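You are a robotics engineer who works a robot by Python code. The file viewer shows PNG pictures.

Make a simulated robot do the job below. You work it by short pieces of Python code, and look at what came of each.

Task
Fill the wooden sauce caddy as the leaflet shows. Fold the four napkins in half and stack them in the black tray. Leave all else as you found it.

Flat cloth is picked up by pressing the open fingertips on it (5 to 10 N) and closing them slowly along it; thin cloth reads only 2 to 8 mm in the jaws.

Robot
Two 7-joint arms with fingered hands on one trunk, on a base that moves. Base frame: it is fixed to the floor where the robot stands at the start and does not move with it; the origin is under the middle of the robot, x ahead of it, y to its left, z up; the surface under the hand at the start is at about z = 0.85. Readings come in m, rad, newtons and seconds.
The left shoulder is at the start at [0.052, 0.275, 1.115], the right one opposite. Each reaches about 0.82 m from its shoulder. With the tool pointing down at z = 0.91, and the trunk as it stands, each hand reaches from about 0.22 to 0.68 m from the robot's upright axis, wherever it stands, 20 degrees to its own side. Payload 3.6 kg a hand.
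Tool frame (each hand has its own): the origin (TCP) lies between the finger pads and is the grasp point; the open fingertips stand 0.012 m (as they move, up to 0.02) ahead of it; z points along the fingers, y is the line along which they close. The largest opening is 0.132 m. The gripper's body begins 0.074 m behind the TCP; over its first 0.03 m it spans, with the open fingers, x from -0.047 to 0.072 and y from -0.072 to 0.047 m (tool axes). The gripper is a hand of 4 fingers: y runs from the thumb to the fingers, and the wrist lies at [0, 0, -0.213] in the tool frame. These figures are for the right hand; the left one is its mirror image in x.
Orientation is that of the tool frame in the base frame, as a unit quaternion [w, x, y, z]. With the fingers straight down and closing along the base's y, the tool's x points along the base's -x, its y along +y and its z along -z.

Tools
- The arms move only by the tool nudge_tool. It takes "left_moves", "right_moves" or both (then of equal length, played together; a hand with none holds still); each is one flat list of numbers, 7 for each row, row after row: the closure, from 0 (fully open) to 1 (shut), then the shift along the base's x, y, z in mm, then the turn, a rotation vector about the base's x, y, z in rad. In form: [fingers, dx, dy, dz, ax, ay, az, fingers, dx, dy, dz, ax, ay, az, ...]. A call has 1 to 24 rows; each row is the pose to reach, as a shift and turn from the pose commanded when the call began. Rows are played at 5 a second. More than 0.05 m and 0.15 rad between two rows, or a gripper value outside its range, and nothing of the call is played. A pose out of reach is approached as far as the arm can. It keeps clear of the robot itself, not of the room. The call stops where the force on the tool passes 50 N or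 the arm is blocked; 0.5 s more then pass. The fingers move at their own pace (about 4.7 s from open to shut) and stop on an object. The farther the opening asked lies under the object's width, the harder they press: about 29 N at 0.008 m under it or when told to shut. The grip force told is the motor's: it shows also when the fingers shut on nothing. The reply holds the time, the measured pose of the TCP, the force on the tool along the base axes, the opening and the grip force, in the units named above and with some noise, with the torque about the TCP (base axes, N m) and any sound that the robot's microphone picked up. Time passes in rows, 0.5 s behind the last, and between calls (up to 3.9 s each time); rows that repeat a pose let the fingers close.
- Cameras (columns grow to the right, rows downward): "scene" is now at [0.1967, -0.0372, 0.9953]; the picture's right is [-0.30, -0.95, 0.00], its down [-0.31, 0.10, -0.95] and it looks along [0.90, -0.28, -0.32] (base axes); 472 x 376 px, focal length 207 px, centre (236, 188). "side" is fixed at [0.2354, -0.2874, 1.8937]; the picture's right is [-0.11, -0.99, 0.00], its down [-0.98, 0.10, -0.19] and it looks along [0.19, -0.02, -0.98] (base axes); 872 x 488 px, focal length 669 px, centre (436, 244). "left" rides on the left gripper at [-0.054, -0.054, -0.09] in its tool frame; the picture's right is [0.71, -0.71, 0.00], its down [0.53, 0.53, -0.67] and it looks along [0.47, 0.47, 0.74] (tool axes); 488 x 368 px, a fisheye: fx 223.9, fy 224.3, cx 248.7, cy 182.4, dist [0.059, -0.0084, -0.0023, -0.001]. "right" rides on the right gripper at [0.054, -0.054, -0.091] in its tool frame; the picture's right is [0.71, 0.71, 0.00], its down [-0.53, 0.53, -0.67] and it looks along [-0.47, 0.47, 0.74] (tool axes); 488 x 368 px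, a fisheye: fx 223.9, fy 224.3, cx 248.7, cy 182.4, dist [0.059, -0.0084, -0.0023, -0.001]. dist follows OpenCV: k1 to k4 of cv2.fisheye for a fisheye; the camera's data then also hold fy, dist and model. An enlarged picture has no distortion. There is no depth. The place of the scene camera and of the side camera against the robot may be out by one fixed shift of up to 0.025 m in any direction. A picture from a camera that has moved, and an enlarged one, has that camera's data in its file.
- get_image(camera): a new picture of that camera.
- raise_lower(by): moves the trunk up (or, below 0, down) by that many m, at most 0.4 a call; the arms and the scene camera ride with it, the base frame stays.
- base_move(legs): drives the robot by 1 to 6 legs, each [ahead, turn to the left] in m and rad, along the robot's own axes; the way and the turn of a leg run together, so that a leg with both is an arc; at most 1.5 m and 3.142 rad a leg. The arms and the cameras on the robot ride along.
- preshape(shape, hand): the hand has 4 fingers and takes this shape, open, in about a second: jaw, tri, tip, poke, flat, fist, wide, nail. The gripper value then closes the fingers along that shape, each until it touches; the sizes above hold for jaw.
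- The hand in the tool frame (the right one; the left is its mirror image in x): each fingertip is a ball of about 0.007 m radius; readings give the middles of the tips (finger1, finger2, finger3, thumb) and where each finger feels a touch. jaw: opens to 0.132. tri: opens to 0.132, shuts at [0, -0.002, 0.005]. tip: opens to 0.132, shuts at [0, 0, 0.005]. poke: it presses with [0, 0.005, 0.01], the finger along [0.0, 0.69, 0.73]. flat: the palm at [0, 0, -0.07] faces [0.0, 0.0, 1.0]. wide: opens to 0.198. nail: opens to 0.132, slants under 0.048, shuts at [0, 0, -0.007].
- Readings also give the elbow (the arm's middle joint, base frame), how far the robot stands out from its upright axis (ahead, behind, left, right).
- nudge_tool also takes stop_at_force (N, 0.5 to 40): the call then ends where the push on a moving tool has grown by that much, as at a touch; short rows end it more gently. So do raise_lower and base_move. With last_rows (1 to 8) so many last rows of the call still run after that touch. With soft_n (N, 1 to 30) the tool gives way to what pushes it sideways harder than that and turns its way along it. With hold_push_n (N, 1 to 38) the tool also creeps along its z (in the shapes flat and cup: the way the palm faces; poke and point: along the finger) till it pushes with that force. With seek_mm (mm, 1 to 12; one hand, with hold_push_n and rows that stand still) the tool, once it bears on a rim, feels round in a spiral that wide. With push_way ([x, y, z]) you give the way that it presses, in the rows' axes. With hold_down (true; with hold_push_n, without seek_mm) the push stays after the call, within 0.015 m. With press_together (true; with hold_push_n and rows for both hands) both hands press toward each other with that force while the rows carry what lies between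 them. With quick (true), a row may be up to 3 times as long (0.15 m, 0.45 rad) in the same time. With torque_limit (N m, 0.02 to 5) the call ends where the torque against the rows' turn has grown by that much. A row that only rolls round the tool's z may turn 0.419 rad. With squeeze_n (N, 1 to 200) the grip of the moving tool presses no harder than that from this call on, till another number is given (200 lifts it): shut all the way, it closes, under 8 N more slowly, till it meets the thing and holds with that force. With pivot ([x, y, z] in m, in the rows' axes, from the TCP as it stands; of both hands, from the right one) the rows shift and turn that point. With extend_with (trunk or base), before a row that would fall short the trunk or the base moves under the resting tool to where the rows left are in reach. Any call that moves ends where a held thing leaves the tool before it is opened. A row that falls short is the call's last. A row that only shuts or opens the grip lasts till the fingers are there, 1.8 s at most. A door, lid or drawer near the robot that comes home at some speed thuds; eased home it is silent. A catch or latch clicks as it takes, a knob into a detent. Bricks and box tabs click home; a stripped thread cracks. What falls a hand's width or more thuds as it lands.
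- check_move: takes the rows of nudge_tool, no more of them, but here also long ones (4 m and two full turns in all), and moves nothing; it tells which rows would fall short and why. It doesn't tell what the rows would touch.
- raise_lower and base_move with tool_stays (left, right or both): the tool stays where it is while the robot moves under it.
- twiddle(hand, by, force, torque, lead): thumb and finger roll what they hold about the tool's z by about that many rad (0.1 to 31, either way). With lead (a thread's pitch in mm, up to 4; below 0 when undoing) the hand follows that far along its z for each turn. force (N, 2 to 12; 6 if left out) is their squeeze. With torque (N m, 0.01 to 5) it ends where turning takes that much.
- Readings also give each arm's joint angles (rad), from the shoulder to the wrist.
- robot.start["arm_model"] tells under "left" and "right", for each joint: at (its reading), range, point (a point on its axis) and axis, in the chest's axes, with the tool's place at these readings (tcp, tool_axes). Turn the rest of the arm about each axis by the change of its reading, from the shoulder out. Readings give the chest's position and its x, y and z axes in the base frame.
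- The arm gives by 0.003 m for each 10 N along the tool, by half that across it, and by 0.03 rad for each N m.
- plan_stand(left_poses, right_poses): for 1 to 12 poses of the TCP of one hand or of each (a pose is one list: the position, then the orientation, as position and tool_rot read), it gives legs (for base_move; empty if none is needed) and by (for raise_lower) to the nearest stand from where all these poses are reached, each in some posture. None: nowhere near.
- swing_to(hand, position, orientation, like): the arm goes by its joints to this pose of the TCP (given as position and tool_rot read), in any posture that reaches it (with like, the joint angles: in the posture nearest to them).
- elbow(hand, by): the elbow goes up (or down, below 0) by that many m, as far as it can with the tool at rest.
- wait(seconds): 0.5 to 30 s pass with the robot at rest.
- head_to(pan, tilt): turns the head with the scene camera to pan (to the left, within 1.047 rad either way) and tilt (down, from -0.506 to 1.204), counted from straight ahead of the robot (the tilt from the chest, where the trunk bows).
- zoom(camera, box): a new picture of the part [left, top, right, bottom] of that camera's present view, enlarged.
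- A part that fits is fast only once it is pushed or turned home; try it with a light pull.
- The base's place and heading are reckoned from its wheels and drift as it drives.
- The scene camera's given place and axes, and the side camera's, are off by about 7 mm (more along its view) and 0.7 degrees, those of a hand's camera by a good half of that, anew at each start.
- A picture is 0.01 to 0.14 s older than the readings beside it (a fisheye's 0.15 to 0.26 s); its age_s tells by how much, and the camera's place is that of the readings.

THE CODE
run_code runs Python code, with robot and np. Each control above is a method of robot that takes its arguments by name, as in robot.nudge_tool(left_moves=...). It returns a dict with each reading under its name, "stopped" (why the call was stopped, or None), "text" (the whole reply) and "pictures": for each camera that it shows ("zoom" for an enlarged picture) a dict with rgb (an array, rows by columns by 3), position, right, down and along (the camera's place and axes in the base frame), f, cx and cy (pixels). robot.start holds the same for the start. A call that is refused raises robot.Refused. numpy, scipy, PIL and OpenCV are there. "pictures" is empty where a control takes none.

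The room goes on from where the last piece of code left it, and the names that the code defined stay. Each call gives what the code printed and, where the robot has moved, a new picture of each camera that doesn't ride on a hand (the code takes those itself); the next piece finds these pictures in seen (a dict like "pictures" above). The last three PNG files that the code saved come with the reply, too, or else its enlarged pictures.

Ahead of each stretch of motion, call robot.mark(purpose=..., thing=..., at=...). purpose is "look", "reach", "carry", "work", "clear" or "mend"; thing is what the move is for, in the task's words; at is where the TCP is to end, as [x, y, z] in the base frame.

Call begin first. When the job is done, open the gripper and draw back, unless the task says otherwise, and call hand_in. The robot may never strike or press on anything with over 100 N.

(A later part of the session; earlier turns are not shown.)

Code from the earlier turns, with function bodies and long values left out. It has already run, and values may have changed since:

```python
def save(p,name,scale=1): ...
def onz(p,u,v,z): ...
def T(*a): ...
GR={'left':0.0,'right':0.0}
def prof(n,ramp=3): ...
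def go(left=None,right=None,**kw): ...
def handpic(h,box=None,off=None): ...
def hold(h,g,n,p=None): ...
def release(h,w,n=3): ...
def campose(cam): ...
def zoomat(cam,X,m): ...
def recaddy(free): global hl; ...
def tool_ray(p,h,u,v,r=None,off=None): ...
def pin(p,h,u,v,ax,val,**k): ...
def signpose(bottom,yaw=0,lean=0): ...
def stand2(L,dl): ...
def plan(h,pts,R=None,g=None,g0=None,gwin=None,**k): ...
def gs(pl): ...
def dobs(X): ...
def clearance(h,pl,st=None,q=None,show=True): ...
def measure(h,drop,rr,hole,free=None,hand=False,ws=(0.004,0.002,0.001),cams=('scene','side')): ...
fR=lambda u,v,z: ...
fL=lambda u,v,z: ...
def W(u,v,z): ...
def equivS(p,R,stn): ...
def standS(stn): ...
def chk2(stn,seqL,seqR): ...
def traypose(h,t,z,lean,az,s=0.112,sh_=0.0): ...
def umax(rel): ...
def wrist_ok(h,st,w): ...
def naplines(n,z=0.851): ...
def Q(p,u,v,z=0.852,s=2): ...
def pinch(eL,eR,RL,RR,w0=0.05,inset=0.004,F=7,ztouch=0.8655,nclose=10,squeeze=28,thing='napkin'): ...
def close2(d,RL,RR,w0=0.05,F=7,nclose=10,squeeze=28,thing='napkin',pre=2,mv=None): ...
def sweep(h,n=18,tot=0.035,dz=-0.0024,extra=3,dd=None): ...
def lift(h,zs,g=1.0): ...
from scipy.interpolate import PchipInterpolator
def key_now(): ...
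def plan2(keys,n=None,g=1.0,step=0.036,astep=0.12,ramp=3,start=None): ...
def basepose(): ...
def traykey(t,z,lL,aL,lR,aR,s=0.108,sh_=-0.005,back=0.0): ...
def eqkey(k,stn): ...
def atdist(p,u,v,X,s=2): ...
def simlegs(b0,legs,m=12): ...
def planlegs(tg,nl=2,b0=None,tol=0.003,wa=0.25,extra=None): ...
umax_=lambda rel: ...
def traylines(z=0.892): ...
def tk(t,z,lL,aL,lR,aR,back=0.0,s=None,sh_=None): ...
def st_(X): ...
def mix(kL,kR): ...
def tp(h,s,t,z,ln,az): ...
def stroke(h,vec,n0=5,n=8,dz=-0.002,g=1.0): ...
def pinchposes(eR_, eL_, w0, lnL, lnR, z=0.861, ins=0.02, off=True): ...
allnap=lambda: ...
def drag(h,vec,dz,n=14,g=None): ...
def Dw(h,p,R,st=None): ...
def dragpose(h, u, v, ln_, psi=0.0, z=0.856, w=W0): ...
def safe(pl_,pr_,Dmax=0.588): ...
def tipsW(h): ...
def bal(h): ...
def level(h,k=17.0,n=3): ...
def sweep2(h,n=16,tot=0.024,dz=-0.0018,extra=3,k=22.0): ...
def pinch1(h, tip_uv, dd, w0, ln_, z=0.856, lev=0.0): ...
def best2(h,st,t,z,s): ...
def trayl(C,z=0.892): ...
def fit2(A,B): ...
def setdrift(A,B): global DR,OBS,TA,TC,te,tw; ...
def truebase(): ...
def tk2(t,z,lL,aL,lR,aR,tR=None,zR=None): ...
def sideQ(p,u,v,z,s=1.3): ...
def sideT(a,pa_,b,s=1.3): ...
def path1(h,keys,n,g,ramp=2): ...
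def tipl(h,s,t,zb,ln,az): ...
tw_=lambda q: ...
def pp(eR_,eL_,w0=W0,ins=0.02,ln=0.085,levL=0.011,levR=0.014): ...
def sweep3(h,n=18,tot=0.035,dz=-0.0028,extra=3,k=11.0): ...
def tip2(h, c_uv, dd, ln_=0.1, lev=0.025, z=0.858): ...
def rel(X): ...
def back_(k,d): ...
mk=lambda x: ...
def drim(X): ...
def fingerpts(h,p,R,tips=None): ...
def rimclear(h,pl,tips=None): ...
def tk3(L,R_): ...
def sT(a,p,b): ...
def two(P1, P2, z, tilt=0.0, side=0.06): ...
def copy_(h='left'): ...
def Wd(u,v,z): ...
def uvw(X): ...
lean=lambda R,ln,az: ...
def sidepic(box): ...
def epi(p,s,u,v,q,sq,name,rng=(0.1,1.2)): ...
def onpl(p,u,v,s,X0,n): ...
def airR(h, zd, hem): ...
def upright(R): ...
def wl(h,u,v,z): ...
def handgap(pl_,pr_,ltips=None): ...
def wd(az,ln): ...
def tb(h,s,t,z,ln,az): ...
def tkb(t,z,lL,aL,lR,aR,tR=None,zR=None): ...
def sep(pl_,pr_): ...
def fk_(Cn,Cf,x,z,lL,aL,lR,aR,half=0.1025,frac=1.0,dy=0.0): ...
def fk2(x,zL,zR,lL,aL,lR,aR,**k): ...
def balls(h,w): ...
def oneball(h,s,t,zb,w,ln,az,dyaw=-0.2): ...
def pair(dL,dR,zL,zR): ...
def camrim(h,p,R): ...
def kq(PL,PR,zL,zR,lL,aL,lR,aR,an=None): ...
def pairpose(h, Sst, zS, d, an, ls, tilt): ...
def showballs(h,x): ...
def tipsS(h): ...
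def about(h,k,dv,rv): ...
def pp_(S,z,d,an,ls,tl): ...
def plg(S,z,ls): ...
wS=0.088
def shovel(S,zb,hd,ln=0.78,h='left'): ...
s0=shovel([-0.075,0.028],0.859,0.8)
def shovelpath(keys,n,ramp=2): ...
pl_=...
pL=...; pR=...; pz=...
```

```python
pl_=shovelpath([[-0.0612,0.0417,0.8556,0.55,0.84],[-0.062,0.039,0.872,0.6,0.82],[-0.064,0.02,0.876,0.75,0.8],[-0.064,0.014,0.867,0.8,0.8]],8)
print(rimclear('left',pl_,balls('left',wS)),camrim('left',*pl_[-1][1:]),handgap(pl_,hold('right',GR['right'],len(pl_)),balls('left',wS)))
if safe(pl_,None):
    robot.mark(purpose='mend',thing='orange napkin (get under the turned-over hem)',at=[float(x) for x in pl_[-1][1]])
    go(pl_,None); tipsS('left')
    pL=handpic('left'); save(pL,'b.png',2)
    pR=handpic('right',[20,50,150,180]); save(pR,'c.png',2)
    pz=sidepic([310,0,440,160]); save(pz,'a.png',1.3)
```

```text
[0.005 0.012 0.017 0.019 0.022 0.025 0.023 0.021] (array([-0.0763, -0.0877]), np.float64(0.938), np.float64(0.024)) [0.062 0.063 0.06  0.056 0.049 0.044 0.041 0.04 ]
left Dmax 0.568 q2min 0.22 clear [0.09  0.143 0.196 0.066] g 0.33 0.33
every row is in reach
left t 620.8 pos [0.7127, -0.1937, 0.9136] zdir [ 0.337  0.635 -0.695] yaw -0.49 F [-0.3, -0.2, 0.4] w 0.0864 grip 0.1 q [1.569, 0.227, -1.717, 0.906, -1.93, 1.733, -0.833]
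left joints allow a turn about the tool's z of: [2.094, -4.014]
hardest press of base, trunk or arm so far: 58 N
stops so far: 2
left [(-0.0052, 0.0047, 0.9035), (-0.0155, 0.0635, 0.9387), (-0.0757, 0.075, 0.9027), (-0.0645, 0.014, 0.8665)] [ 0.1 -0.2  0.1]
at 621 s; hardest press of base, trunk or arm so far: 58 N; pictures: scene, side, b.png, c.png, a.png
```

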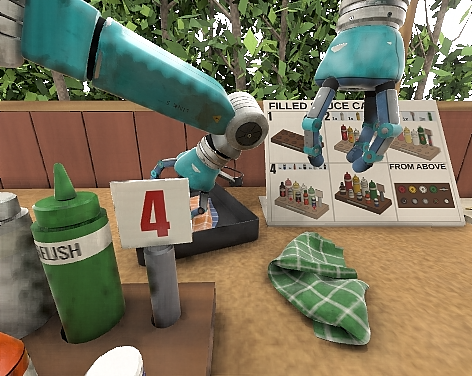

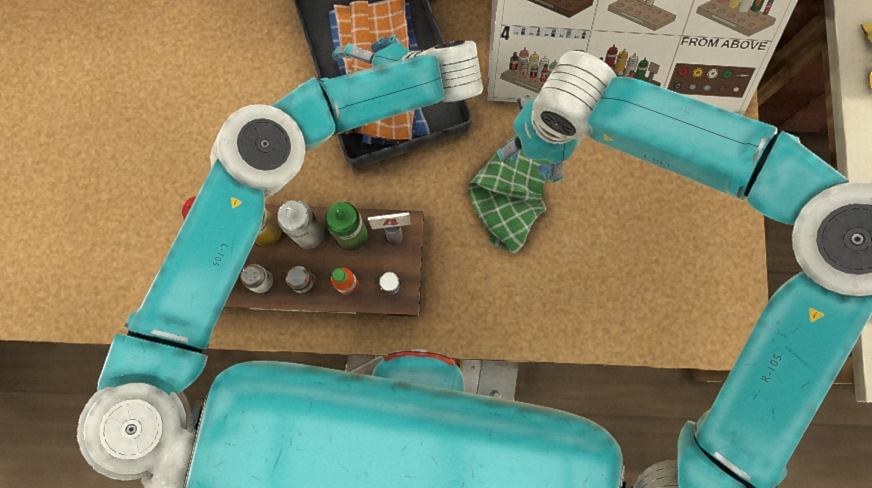

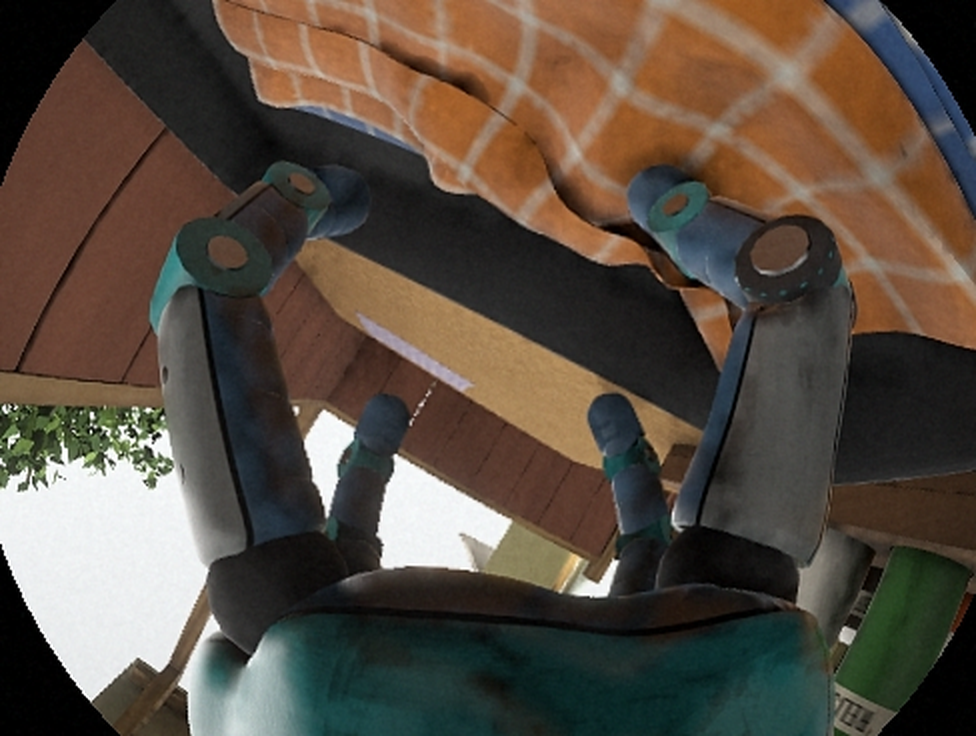

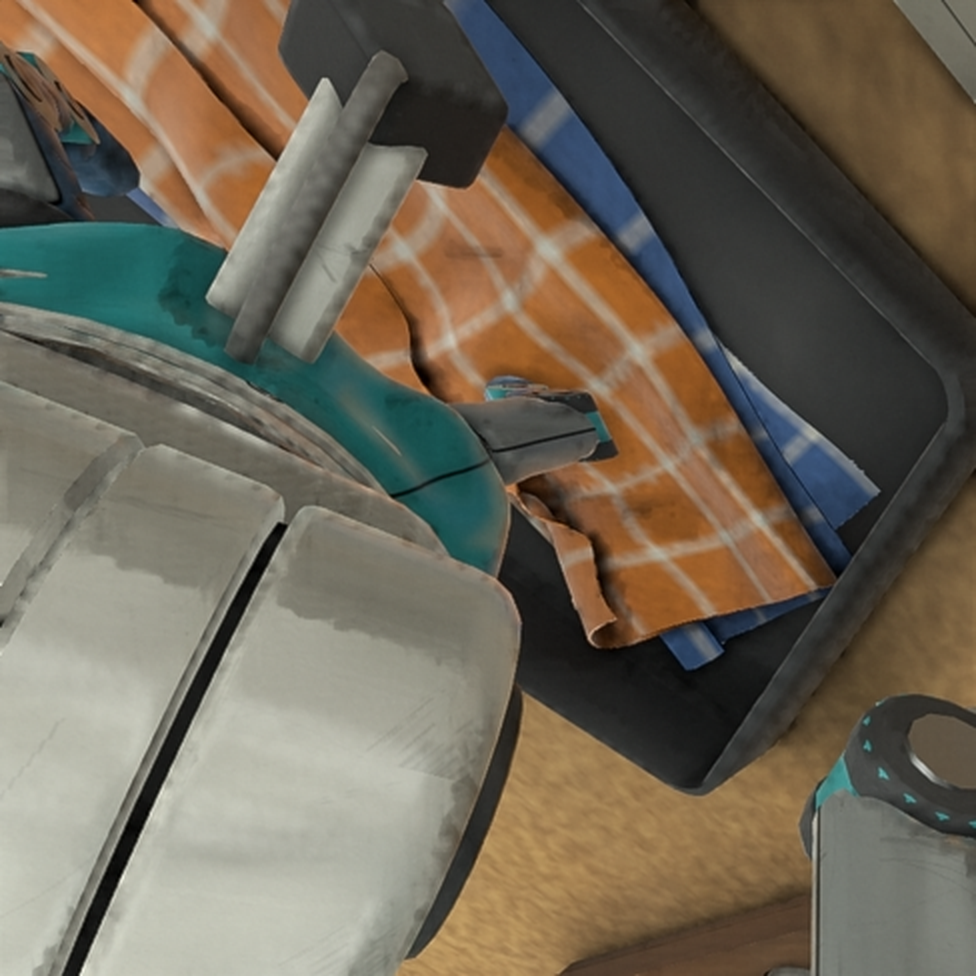

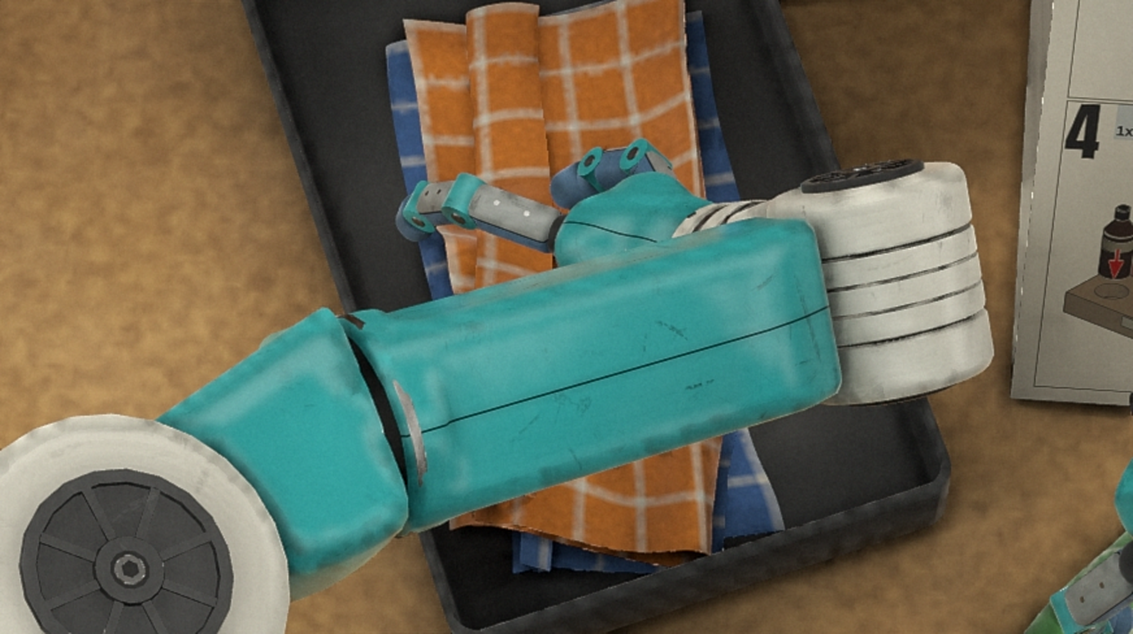

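```python
pL2=handpic('left',[220,40,400,200]); save(pL2,'a.png',2)
pR2=handpic('right',[65,95,115,145]); save(pR2,'b.png',2)
pz2=sidepic([335,115,385,150]); save(pz2,'c.png',1.3)
```

```text
at 621 s; hardest press of base, trunk or arm so far: 58 N; pictures: a.png, b.png, c.png
```

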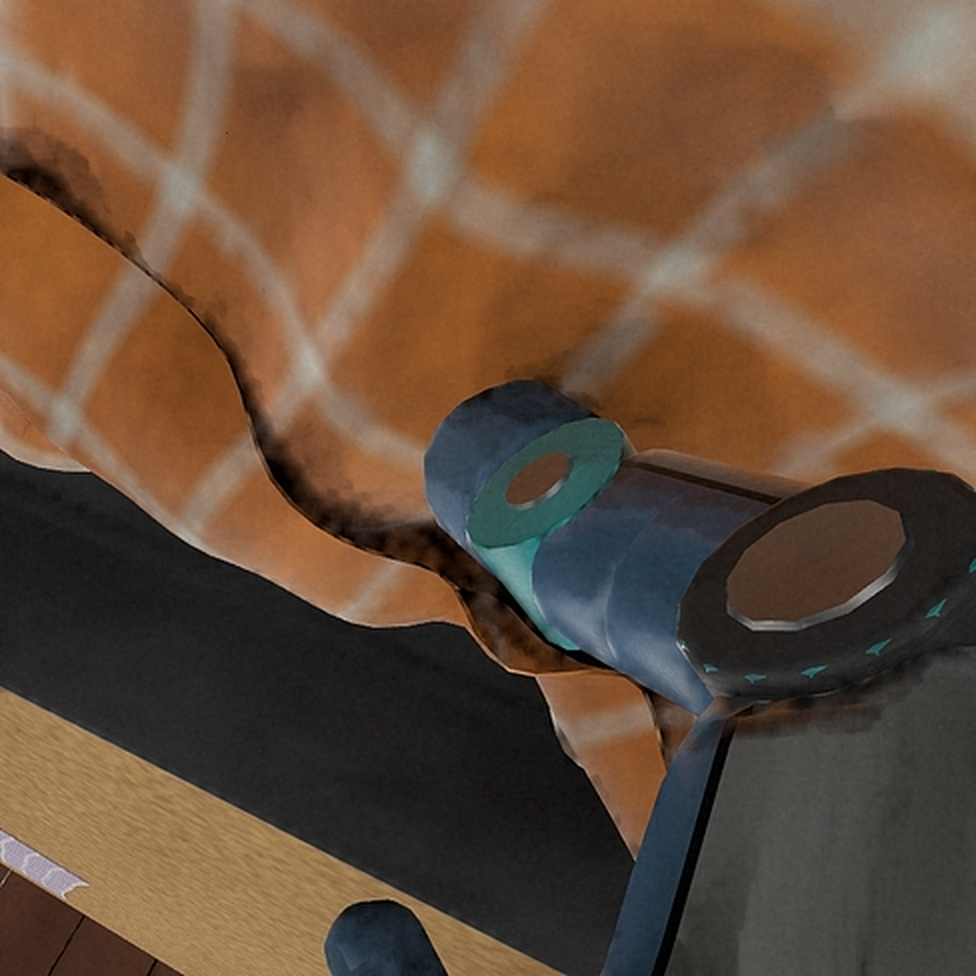

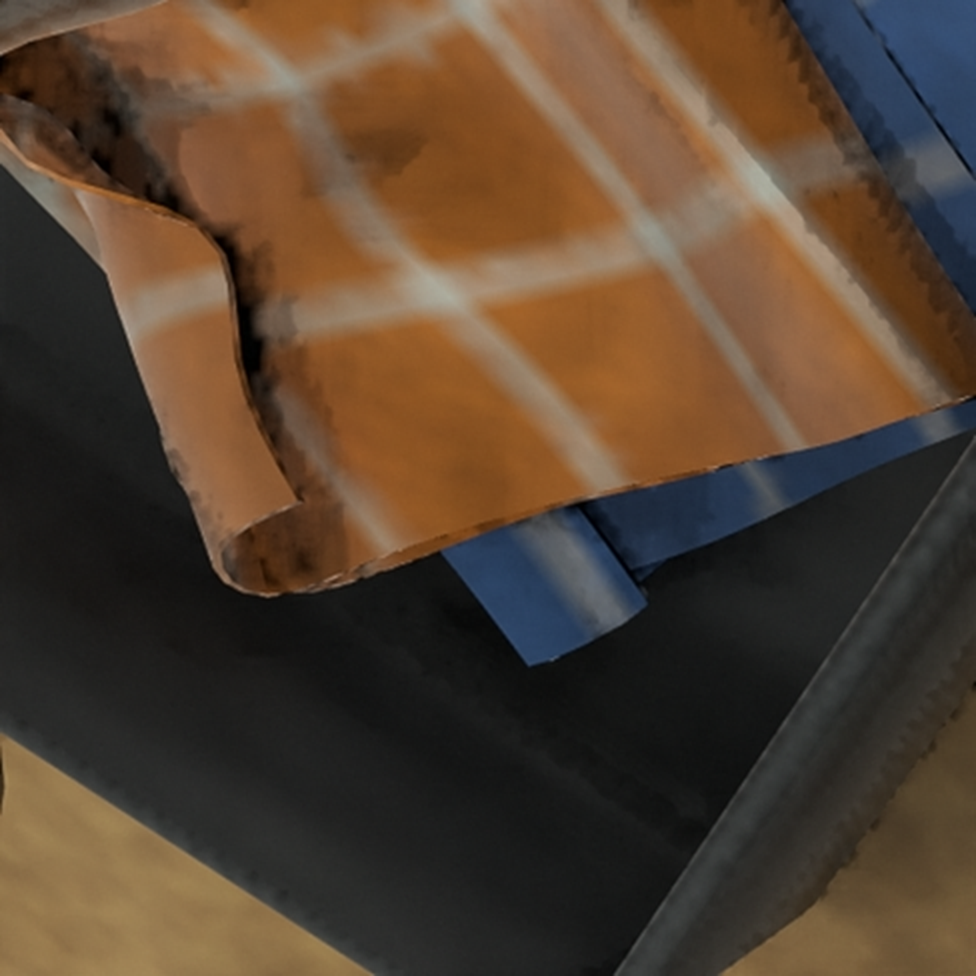

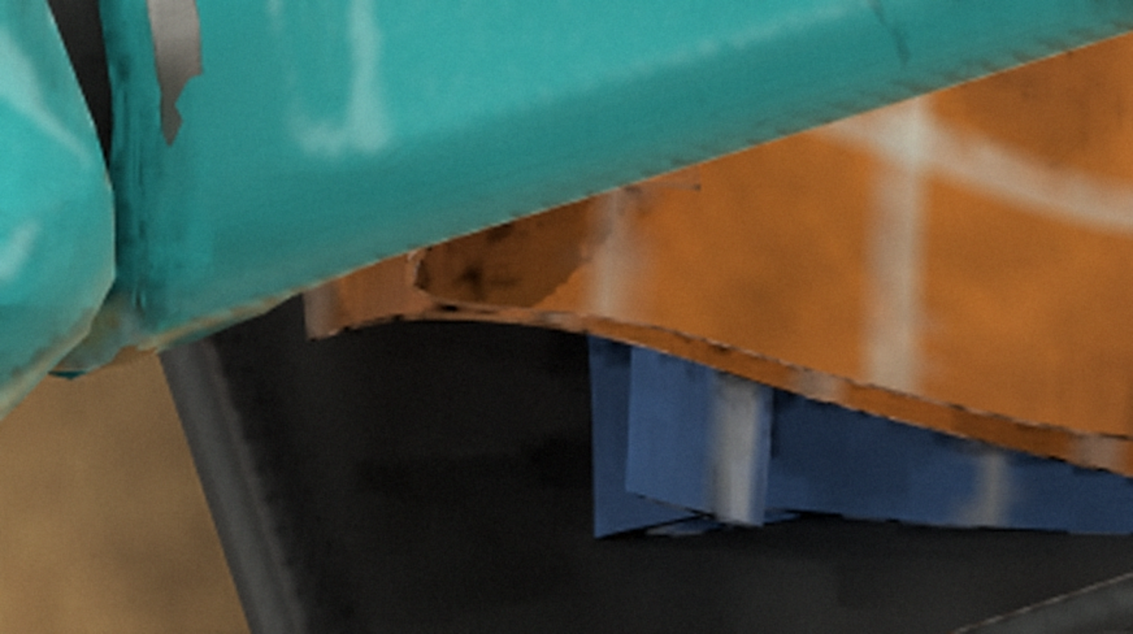

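```python
for nm,a in [('corner',((pR2,2,300,503),(pz2,1.3,700,185))),('e9',((pR2,2,228,283),(pL2,2,650,718))),('bend',((pR2,2,190,222),(pL2,2,640,682))),('e8',((pR2,2,20,160),(pL2,2,505,665))),('root',((pR2,2,225,570),(pz2,1.3,412,270))),
             ('e7',((pR,2,440,395),(pL2,2,398,562))),('e6',((pR,2,410,345),(pL2,2,258,448))),('top8',((pR2,2,295,88),(pL,2,720,262)))]:
    X,e=T(*a); print(nm,st_(X),X[2].round(4),e)
print([st_(onz(pz,c[0]/1.3,c[1]/1.3,0.866)) for c in[(467,20),(470,120),(474,200),(540,8),(546,150),(403,20),(450,528)]])
```

```text
corner [-0.1124  0.0528] 0.8847 [3.3 3.3]
e9 [-0.0934  0.052 ] 0.8674 [2. 2.]
bend [-0.0892  0.0475] 0.8668 [1. 1.]
e8 [-0.0739  0.0559] 0.8666 [1.8 1.8]
root [-0.1062  0.0785] 0.875 [1.8 1.8]
e7 [-0.0587  0.0204] 0.8824 [0.2 0.2]
e6 [-0.0375  0.0266] 0.8692 [2.4 2.4]
top8 [-0.0863  0.0341] 0.8613 [5.6 5.6]
[array([0.1077, 0.0156]), array([0.0641, 0.028 ]), array([0.0294, 0.0372]), array([ 0.1031, -0.0148]), array([0.0411, 0.0025]), array([0.1164, 0.0408]), array([-0.1028,  0.0889])]
at 621 s; hardest press of base, trunk or arm so far: 58 N; pictures: none, as the robot has not moved
```

```python
pl_=shovelpath([[-0.0645,0.014,0.8665,0.8,0.8],[-0.07,0.012,0.875,0.7,0.78],[-0.086,0.006,0.872,0.55,0.75],[-0.088,0.005,0.8525,0.5,0.75]],8)
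pl2=shovelpath([[-0.088,0.005,0.8525,0.5,0.75],[-0.086,-0.019,0.8525,0.5,0.75]],8)
print(rimclear('left',pl_+pl2,balls('left',wS)),camrim('left',*pl_[-1][1:]),camrim('left',*pl2[-1][1:]),handgap(pl_+pl2,hold('right',GR['right'],16),balls('left',wS)))
if safe(pl_+pl2,None):
    robot.mark(purpose='mend',thing='napkin stack (square it in the tray)',at=[float(x) for x in pl2[-1][1]])
    go(pl_+pl2,None); tipsS('left')
    pL=handpic('left'); save(pL,'b.png',2)
    pR=handpic('right',[20,50,150,180]); save(pR,'c.png',2)
    pz=sidepic([310,0,440,160]); save(pz,'a.png',1.3)
```

```text
[0.023 0.027 0.027 0.028 0.027 0.024 0.021 0.021 0.022 0.025 0.029 0.033 0.034 0.034 0.035 0.035] (array([-0.127 , -0.0869]), np.float64(0.927), np.float64(0.014)) (array([-0.125 , -0.1109]), np.float64(0.927), np.float64(0.013)) [0.039 0.039 0.038 0.034 0.033 0.035 0.036 0.036 0.035 0.032 0.029 0.026 0.023 0.02  0.017 0.016]
left Dmax 0.563 q2min 0.23 clear [0.09  0.14  0.189 0.061] g 0.33 0.33
every row is in reach
left t 624.5 pos [0.7104, -0.2349, 0.899] zdir [ 0.476  0.484 -0.734] yaw -0.771 F [-0.3, 0.9, 3.7] w 0.088 grip 0.0 q [1.576, 0.241, -1.726, 1.047, -1.997, 1.585, -0.923]
left joints allow a turn about the tool's z of: [2.094, -4.189]
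hardest press of base, trunk or arm so far: 58 N
stops so far: 2
left [(-0.0297, -0.0434, 0.8889), (-0.0214, 0.017, 0.9219), (-0.0776, 0.0438, 0.8876), (-0.085, -0.0195, 0.8545)] [0.1 0.9 3.4]
at 624 s; hardest press of base, trunk or arm so far: 58 N; pictures: scene, side, b.png, c.png, a.png
```

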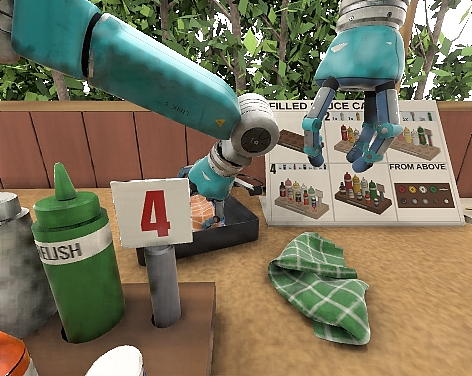

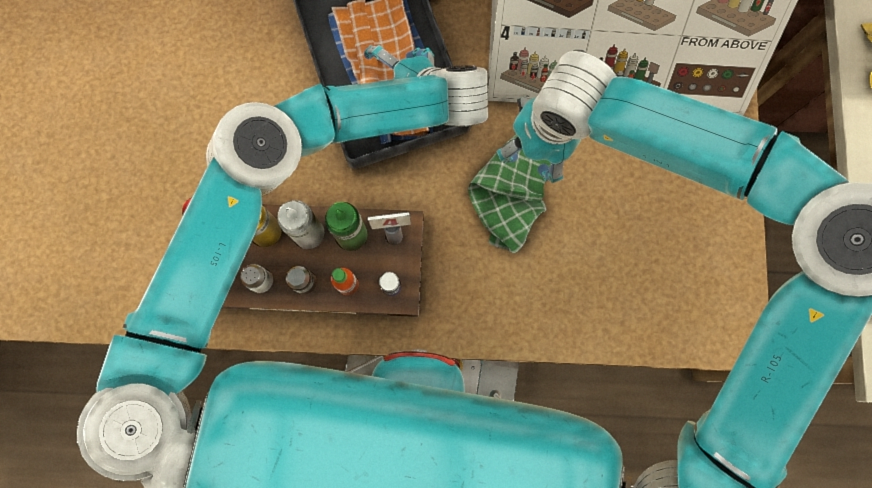

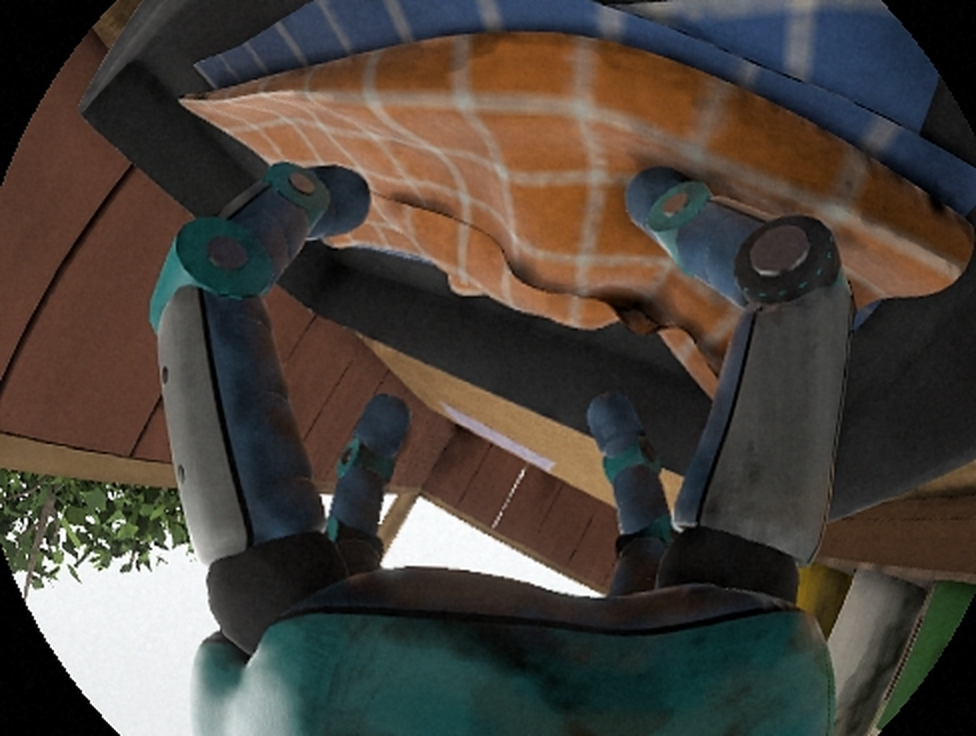

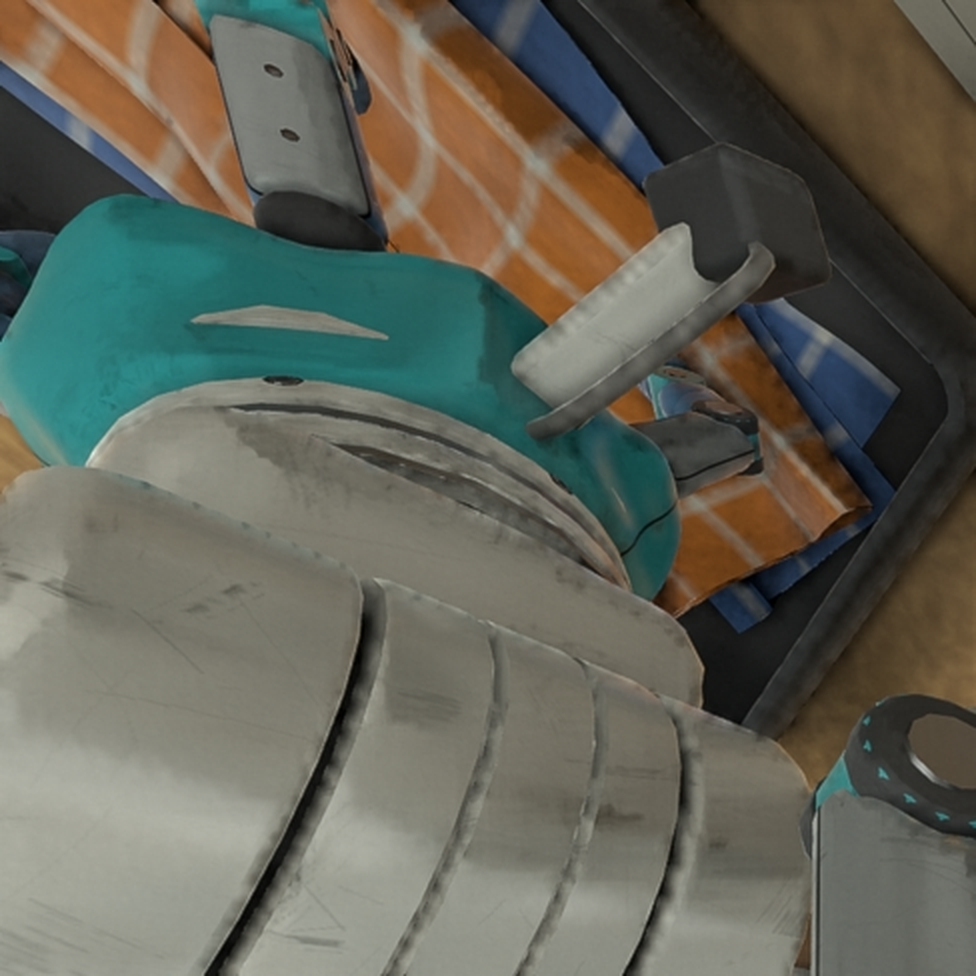

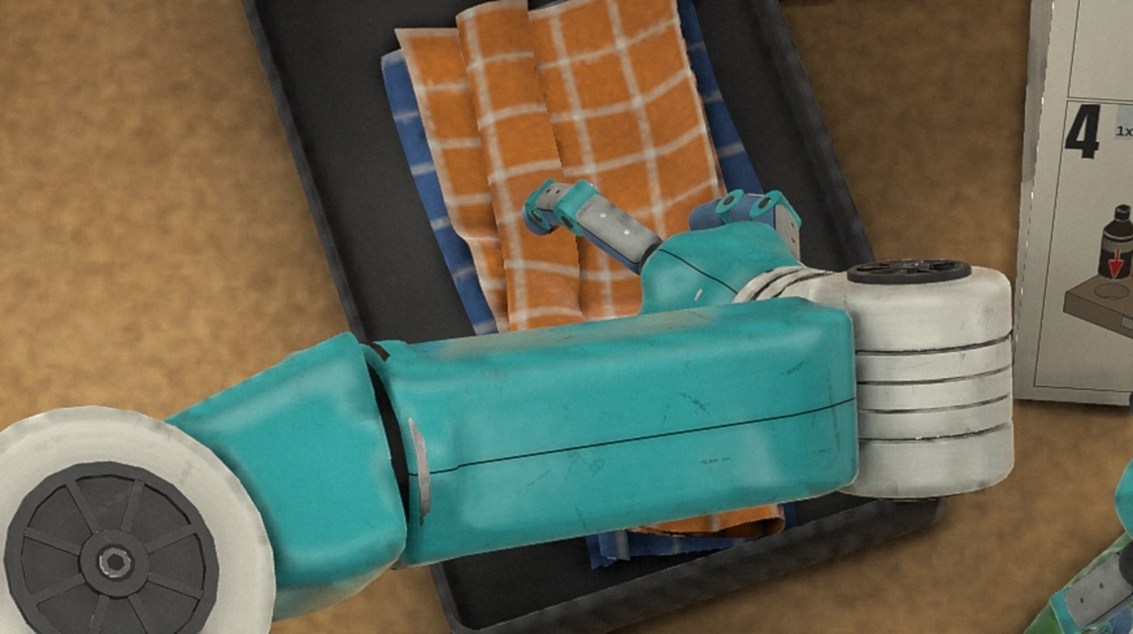

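```python
pl_=shovelpath([[-0.085,-0.0195,0.8545,0.5,0.75],[-0.084,-0.018,0.869,0.5,0.76],[-0.077,0.0,0.871,0.62,0.8],[-0.074,0.012,0.861,0.7,0.82]],8)
if safe(pl_,None):
    robot.mark(purpose='mend',thing='orange napkin (get under the turned-over hem)',at=[float(x) for x in pl_[-1][1]])
    go(pl_,None); tipsS('left')
    pL2=handpic('left',[220,40,400,200]); save(pL2,'a.png',2)
    pR=handpic('right',[20,50,150,180]); save(pR,'c.png',2)
```

```text
left Dmax 0.556 q2min 0.24 clear [0.108 0.145 0.206 0.064] g 0.33 0.33
every row is in reach
left t 626.5 pos [0.7064, -0.2, 0.9073] zdir [ 0.402  0.612 -0.681] yaw -0.585 F [-0.4, -0.3, 0.5] w 0.0885 grip 0.2 q [1.574, 0.244, -1.745, 1.011, -1.962, 1.709, -0.819]
left joints allow a turn about the tool's z of: [2.094, -4.189]
hardest press of base, trunk or arm so far: 58 N
stops so far: 2
left [(-0.0162, -0.0028, 0.8972), (-0.0214, 0.0562, 0.9332), (-0.0797, 0.0738, 0.8965), (-0.0738, 0.0125, 0.859)] [ 0.  -0.3  0.2]
at 627 s; hardest press of base, trunk or arm so far: 58 N; pictures: scene, side, a.png, c.png
```

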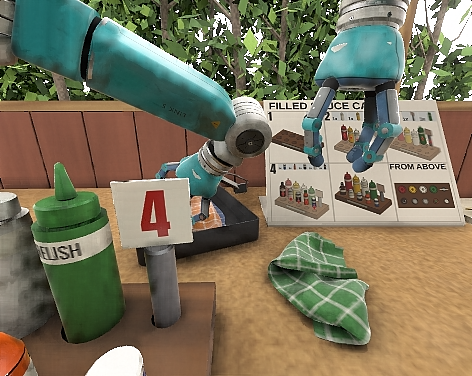

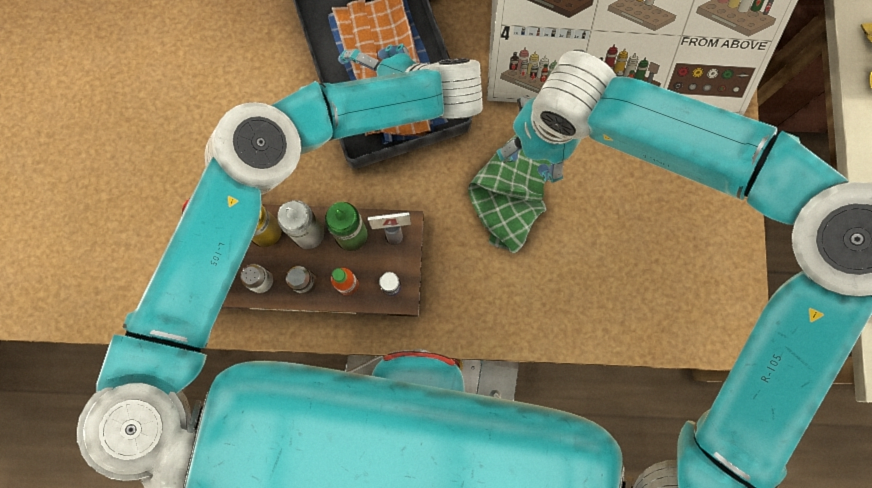

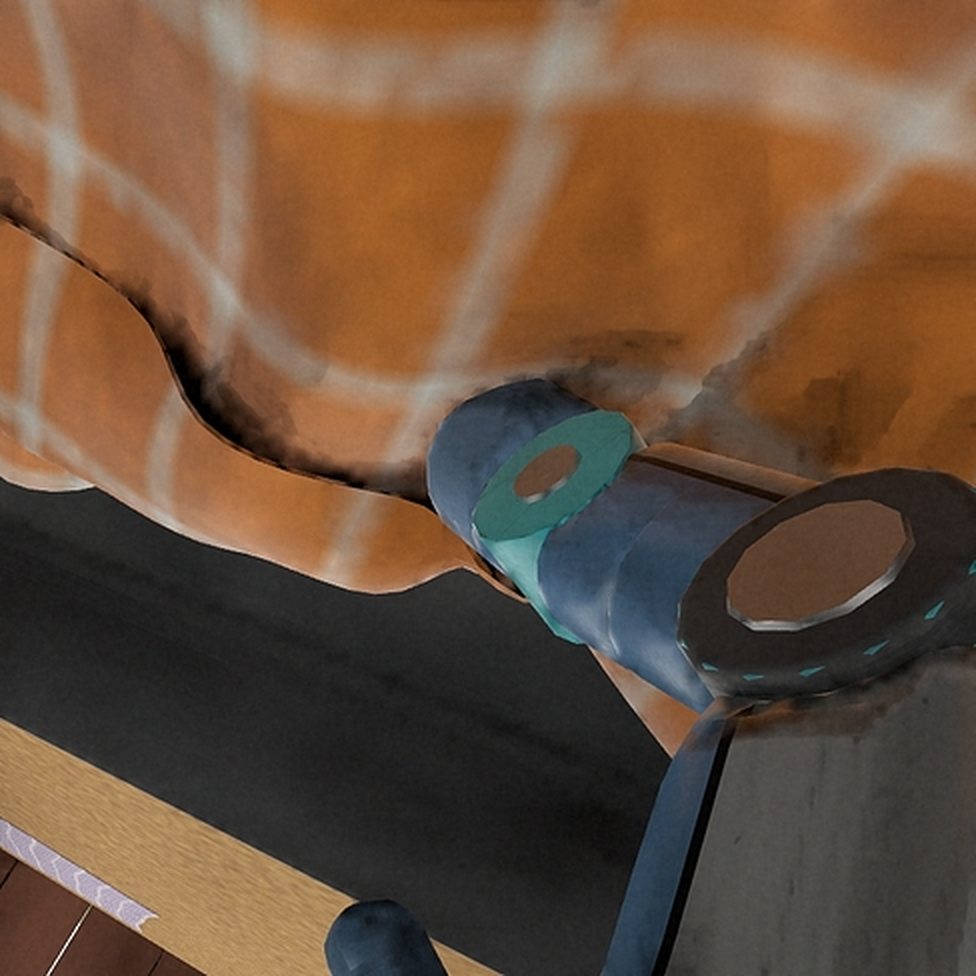

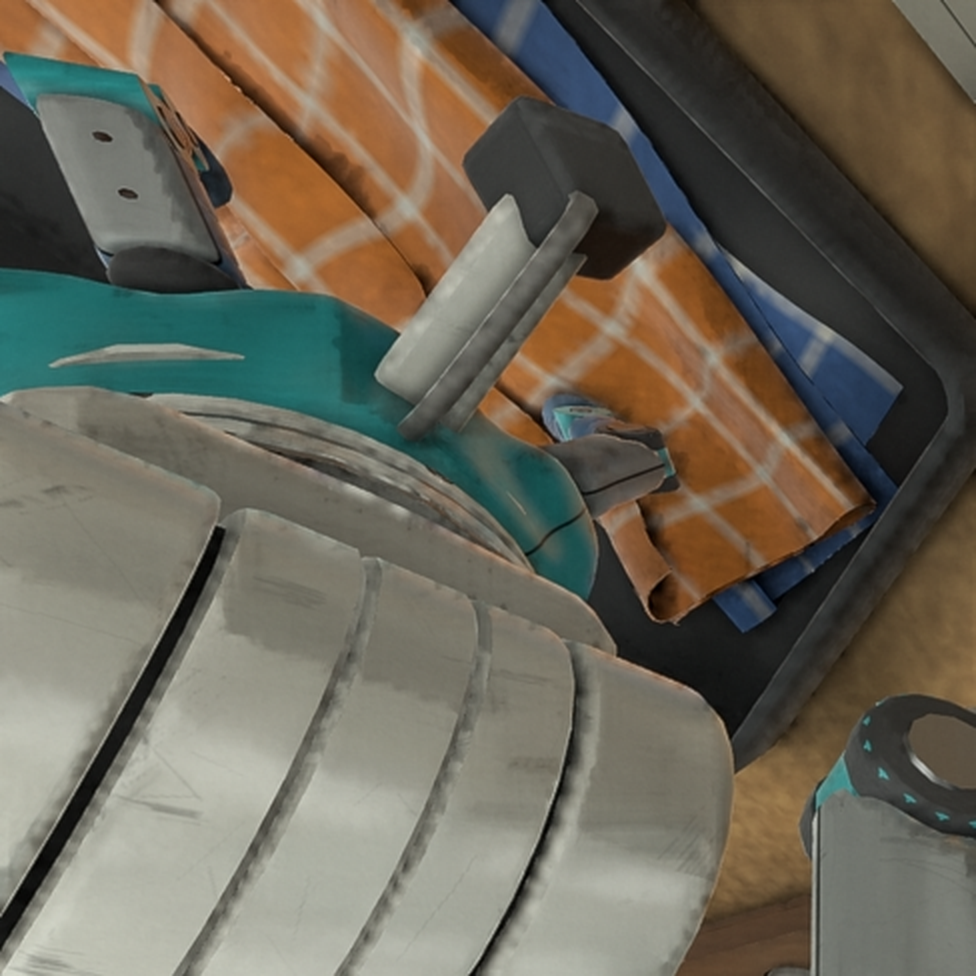

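```python
pl_=shovelpath([[-0.0738,0.0125,0.859,0.7,0.82],[-0.077,0.026,0.8595,0.75,0.82],[-0.076,0.034,0.870,0.75,0.82],[-0.074,0.046,0.879,0.7,0.82],[-0.071,0.06,0.878,0.65,0.82]],12)
if safe(pl_,None):
    robot.mark(purpose='mend',thing='orange napkin (lift the hem over)',at=[float(x) for x in pl_[-1][1]])
    go(pl_,None); tipsS('left')
    pL=handpic('left'); save(pL,'a.png',2)
    pR=handpic('right',[20,50,150,180]); save(pR,'c.png',2)
    pz=sidepic([310,0,440,160]); save(pz,'b.png',1.3)
```

```text
left Dmax 0.555 q2min 0.25 clear [0.092 0.128 0.189 0.063] g 0.33 0.33
every row is in reach
left t 629.2 pos [0.6967, -0.1538, 0.9259] zdir [ 0.434  0.591 -0.68 ] yaw -0.632 F [-0.2, 0.1, 0.3] w 0.0885 grip 0.1 q [1.604, 0.459, -1.754, 1.351, -1.977, 1.719, -0.735]
left joints allow a turn about the tool's z of: [2.269, -3.84]
hardest press of base, trunk or arm so far: 58 N
stops so far: 2
left [(-0.0141, 0.0426, 0.916), (-0.0164, 0.1018, 0.9518), (-0.0737, 0.1222, 0.915), (-0.0707, 0.0606, 0.8775)] [0.2 0.1 0. ]
at 629 s; hardest press of base, trunk or arm so far: 58 N; pictures: scene, side, a.png, c.png, b.png
```

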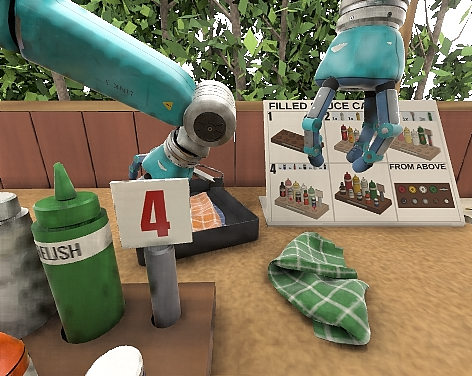

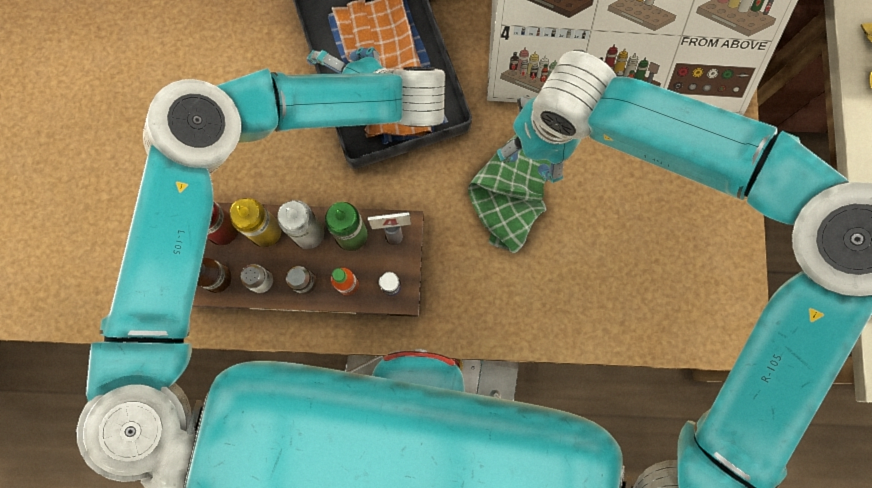

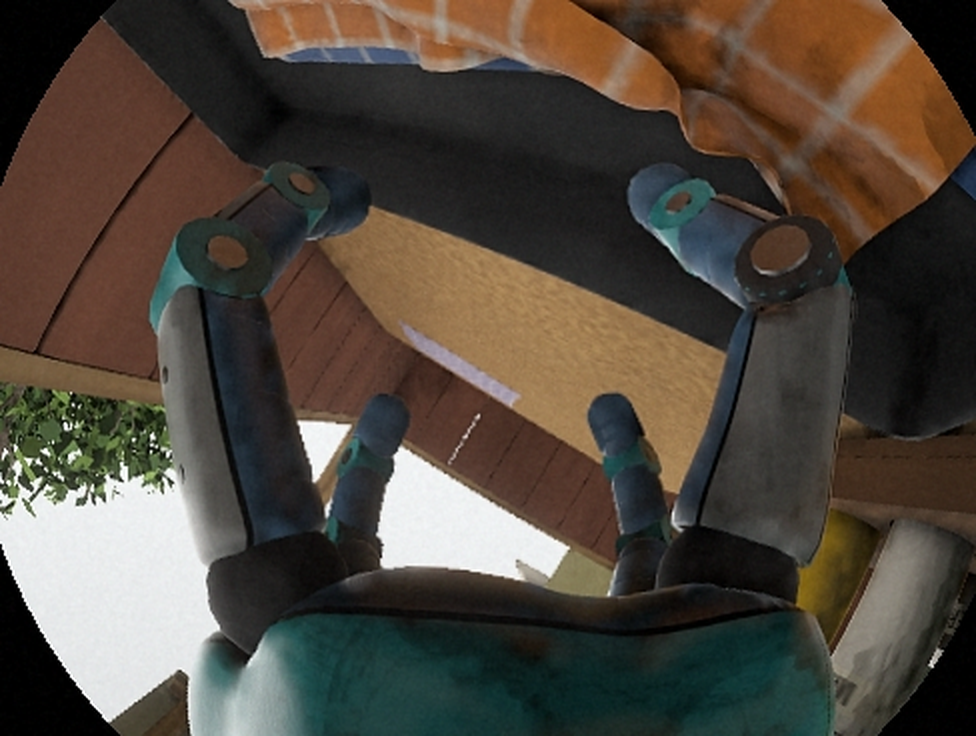

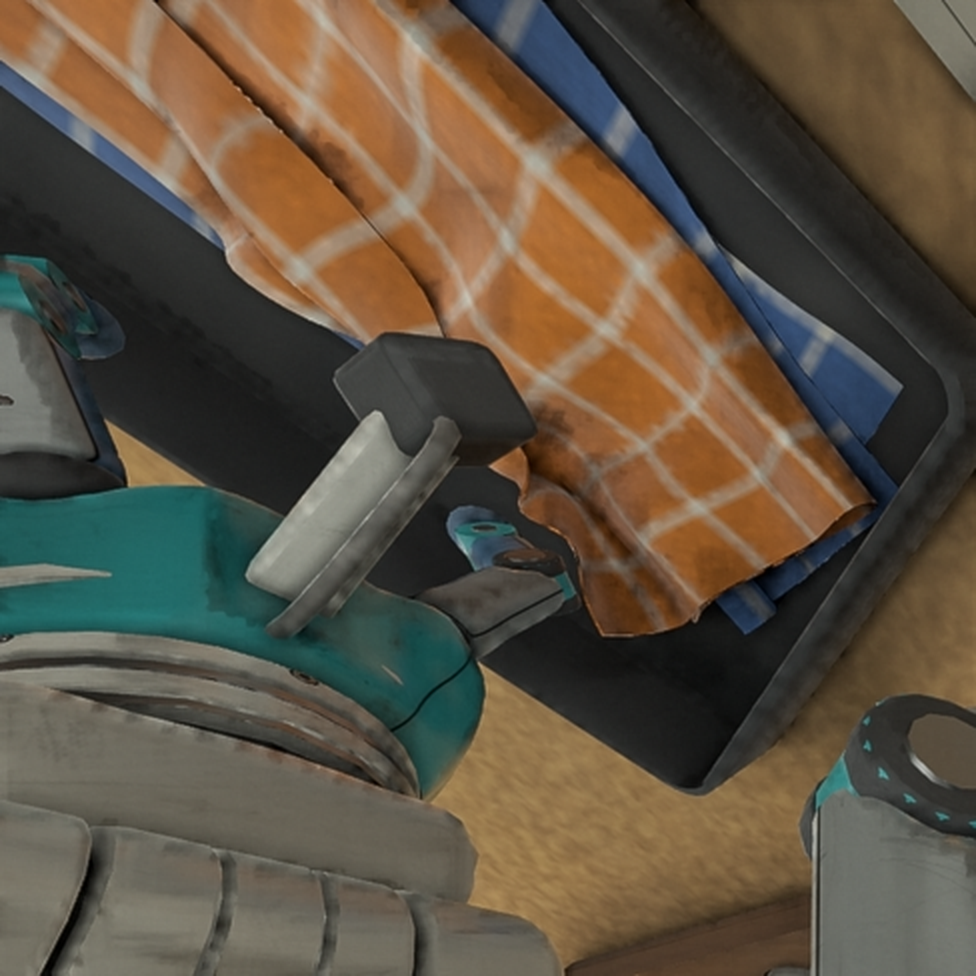

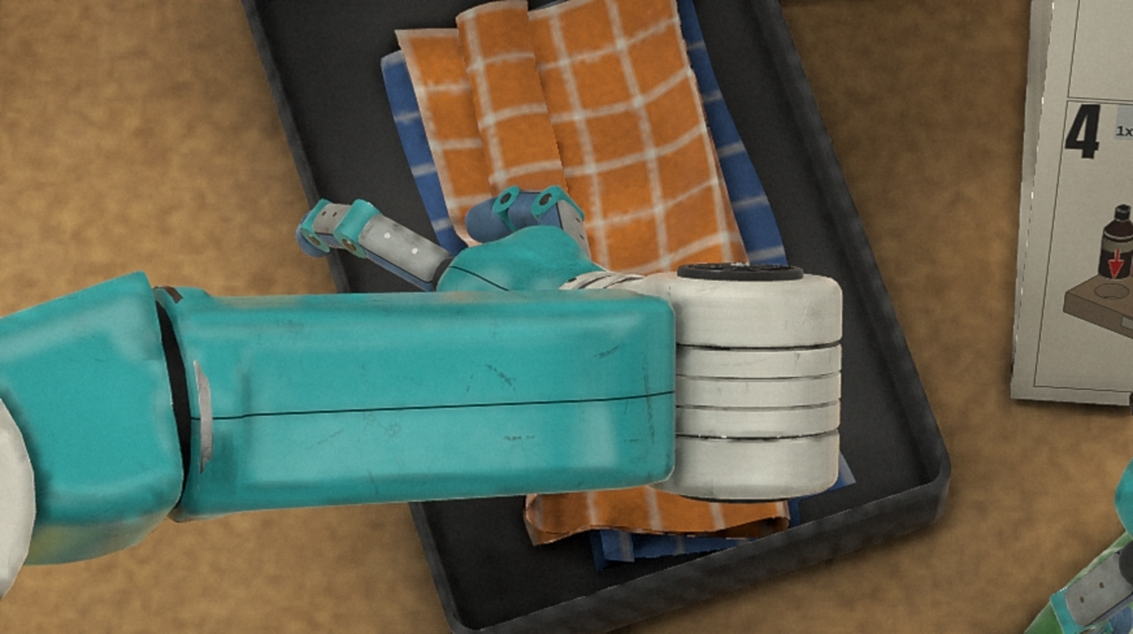

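```python
print([st_(onz(pz,c[0]/1.3,c[1]/1.3,0.866)).tolist() for c in[(457,15),(478,115),(492,190),(528,5),(565,185),(397,30)]])
print([st_(onz(pL,c[0]/2,c[1]/2,z)).tolist() for c,z in[((682,110),0.872),((620,100),0.868),((510,57),0.868),((640,55),0.87),((700,150),0.874)]])
keys=[[-0.0707,0.0606,0.8775,0.65,0.82],[-0.072,0.055,0.886,0.55,0.82],[-0.076,0.03,0.886,0.35,0.82],[-0.076,0.024,0.866,0.25,0.82]]
pl_=shovelpath(keys,9)
if safe(pl_,None):
    robot.mark(purpose='mend',thing='orange napkin (plough the hem open)',at=[float(x) for x in pl_[-1][1]])
    go(pl_,None); tipsS('left')
    pL=handpic('left'); save(pL,'a.png',2)
    pR=handpic('right',[20,50,150,180]); save(pR,'c.png',2)
    pz=sidepic([310,0,440,160]); save(pz,'b.png',1.3)
```

```text
[[0.1113, 0.0189], [0.0651, 0.0242], [0.0313, 0.0289], [0.106, -0.0105], [0.0237, -0.0002], [0.1128, 0.0445]]
[[-0.0704, 0.0443], [-0.0542, 0.0492], [-0.0256, 0.0415], [-0.0606, 0.0342], [-0.0757, 0.0522]]
left Dmax 0.505 q2min 0.46 clear [0.062 0.129 0.161 0.06 ] g 0.33 0.33
every row is in reach
left t 631.3 pos [0.7111, -0.199, 0.9137] zdir [ 0.629  0.373 -0.682] yaw -1.029 F [-0.5, 0.1, 0.0] w 0.0885 grip 0.1 q [1.602, 0.463, -1.782, 1.452, -2.164, 1.522, -0.916]
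left joints allow a turn about the tool's z of: [2.269, -4.363]
hardest press of base, trunk or arm so far: 58 N
stops so far: 2
left [(-0.0299, -0.0145, 0.9039), (-0.0089, 0.0411, 0.9395), (-0.0539, 0.0821, 0.9026), (-0.0752, 0.0241, 0.8654)] [-0.1  0.1 -0.3]
at 631 s; hardest press of base, trunk or arm so far: 58 N; pictures: scene, side, a.png, c.png, b.png
```

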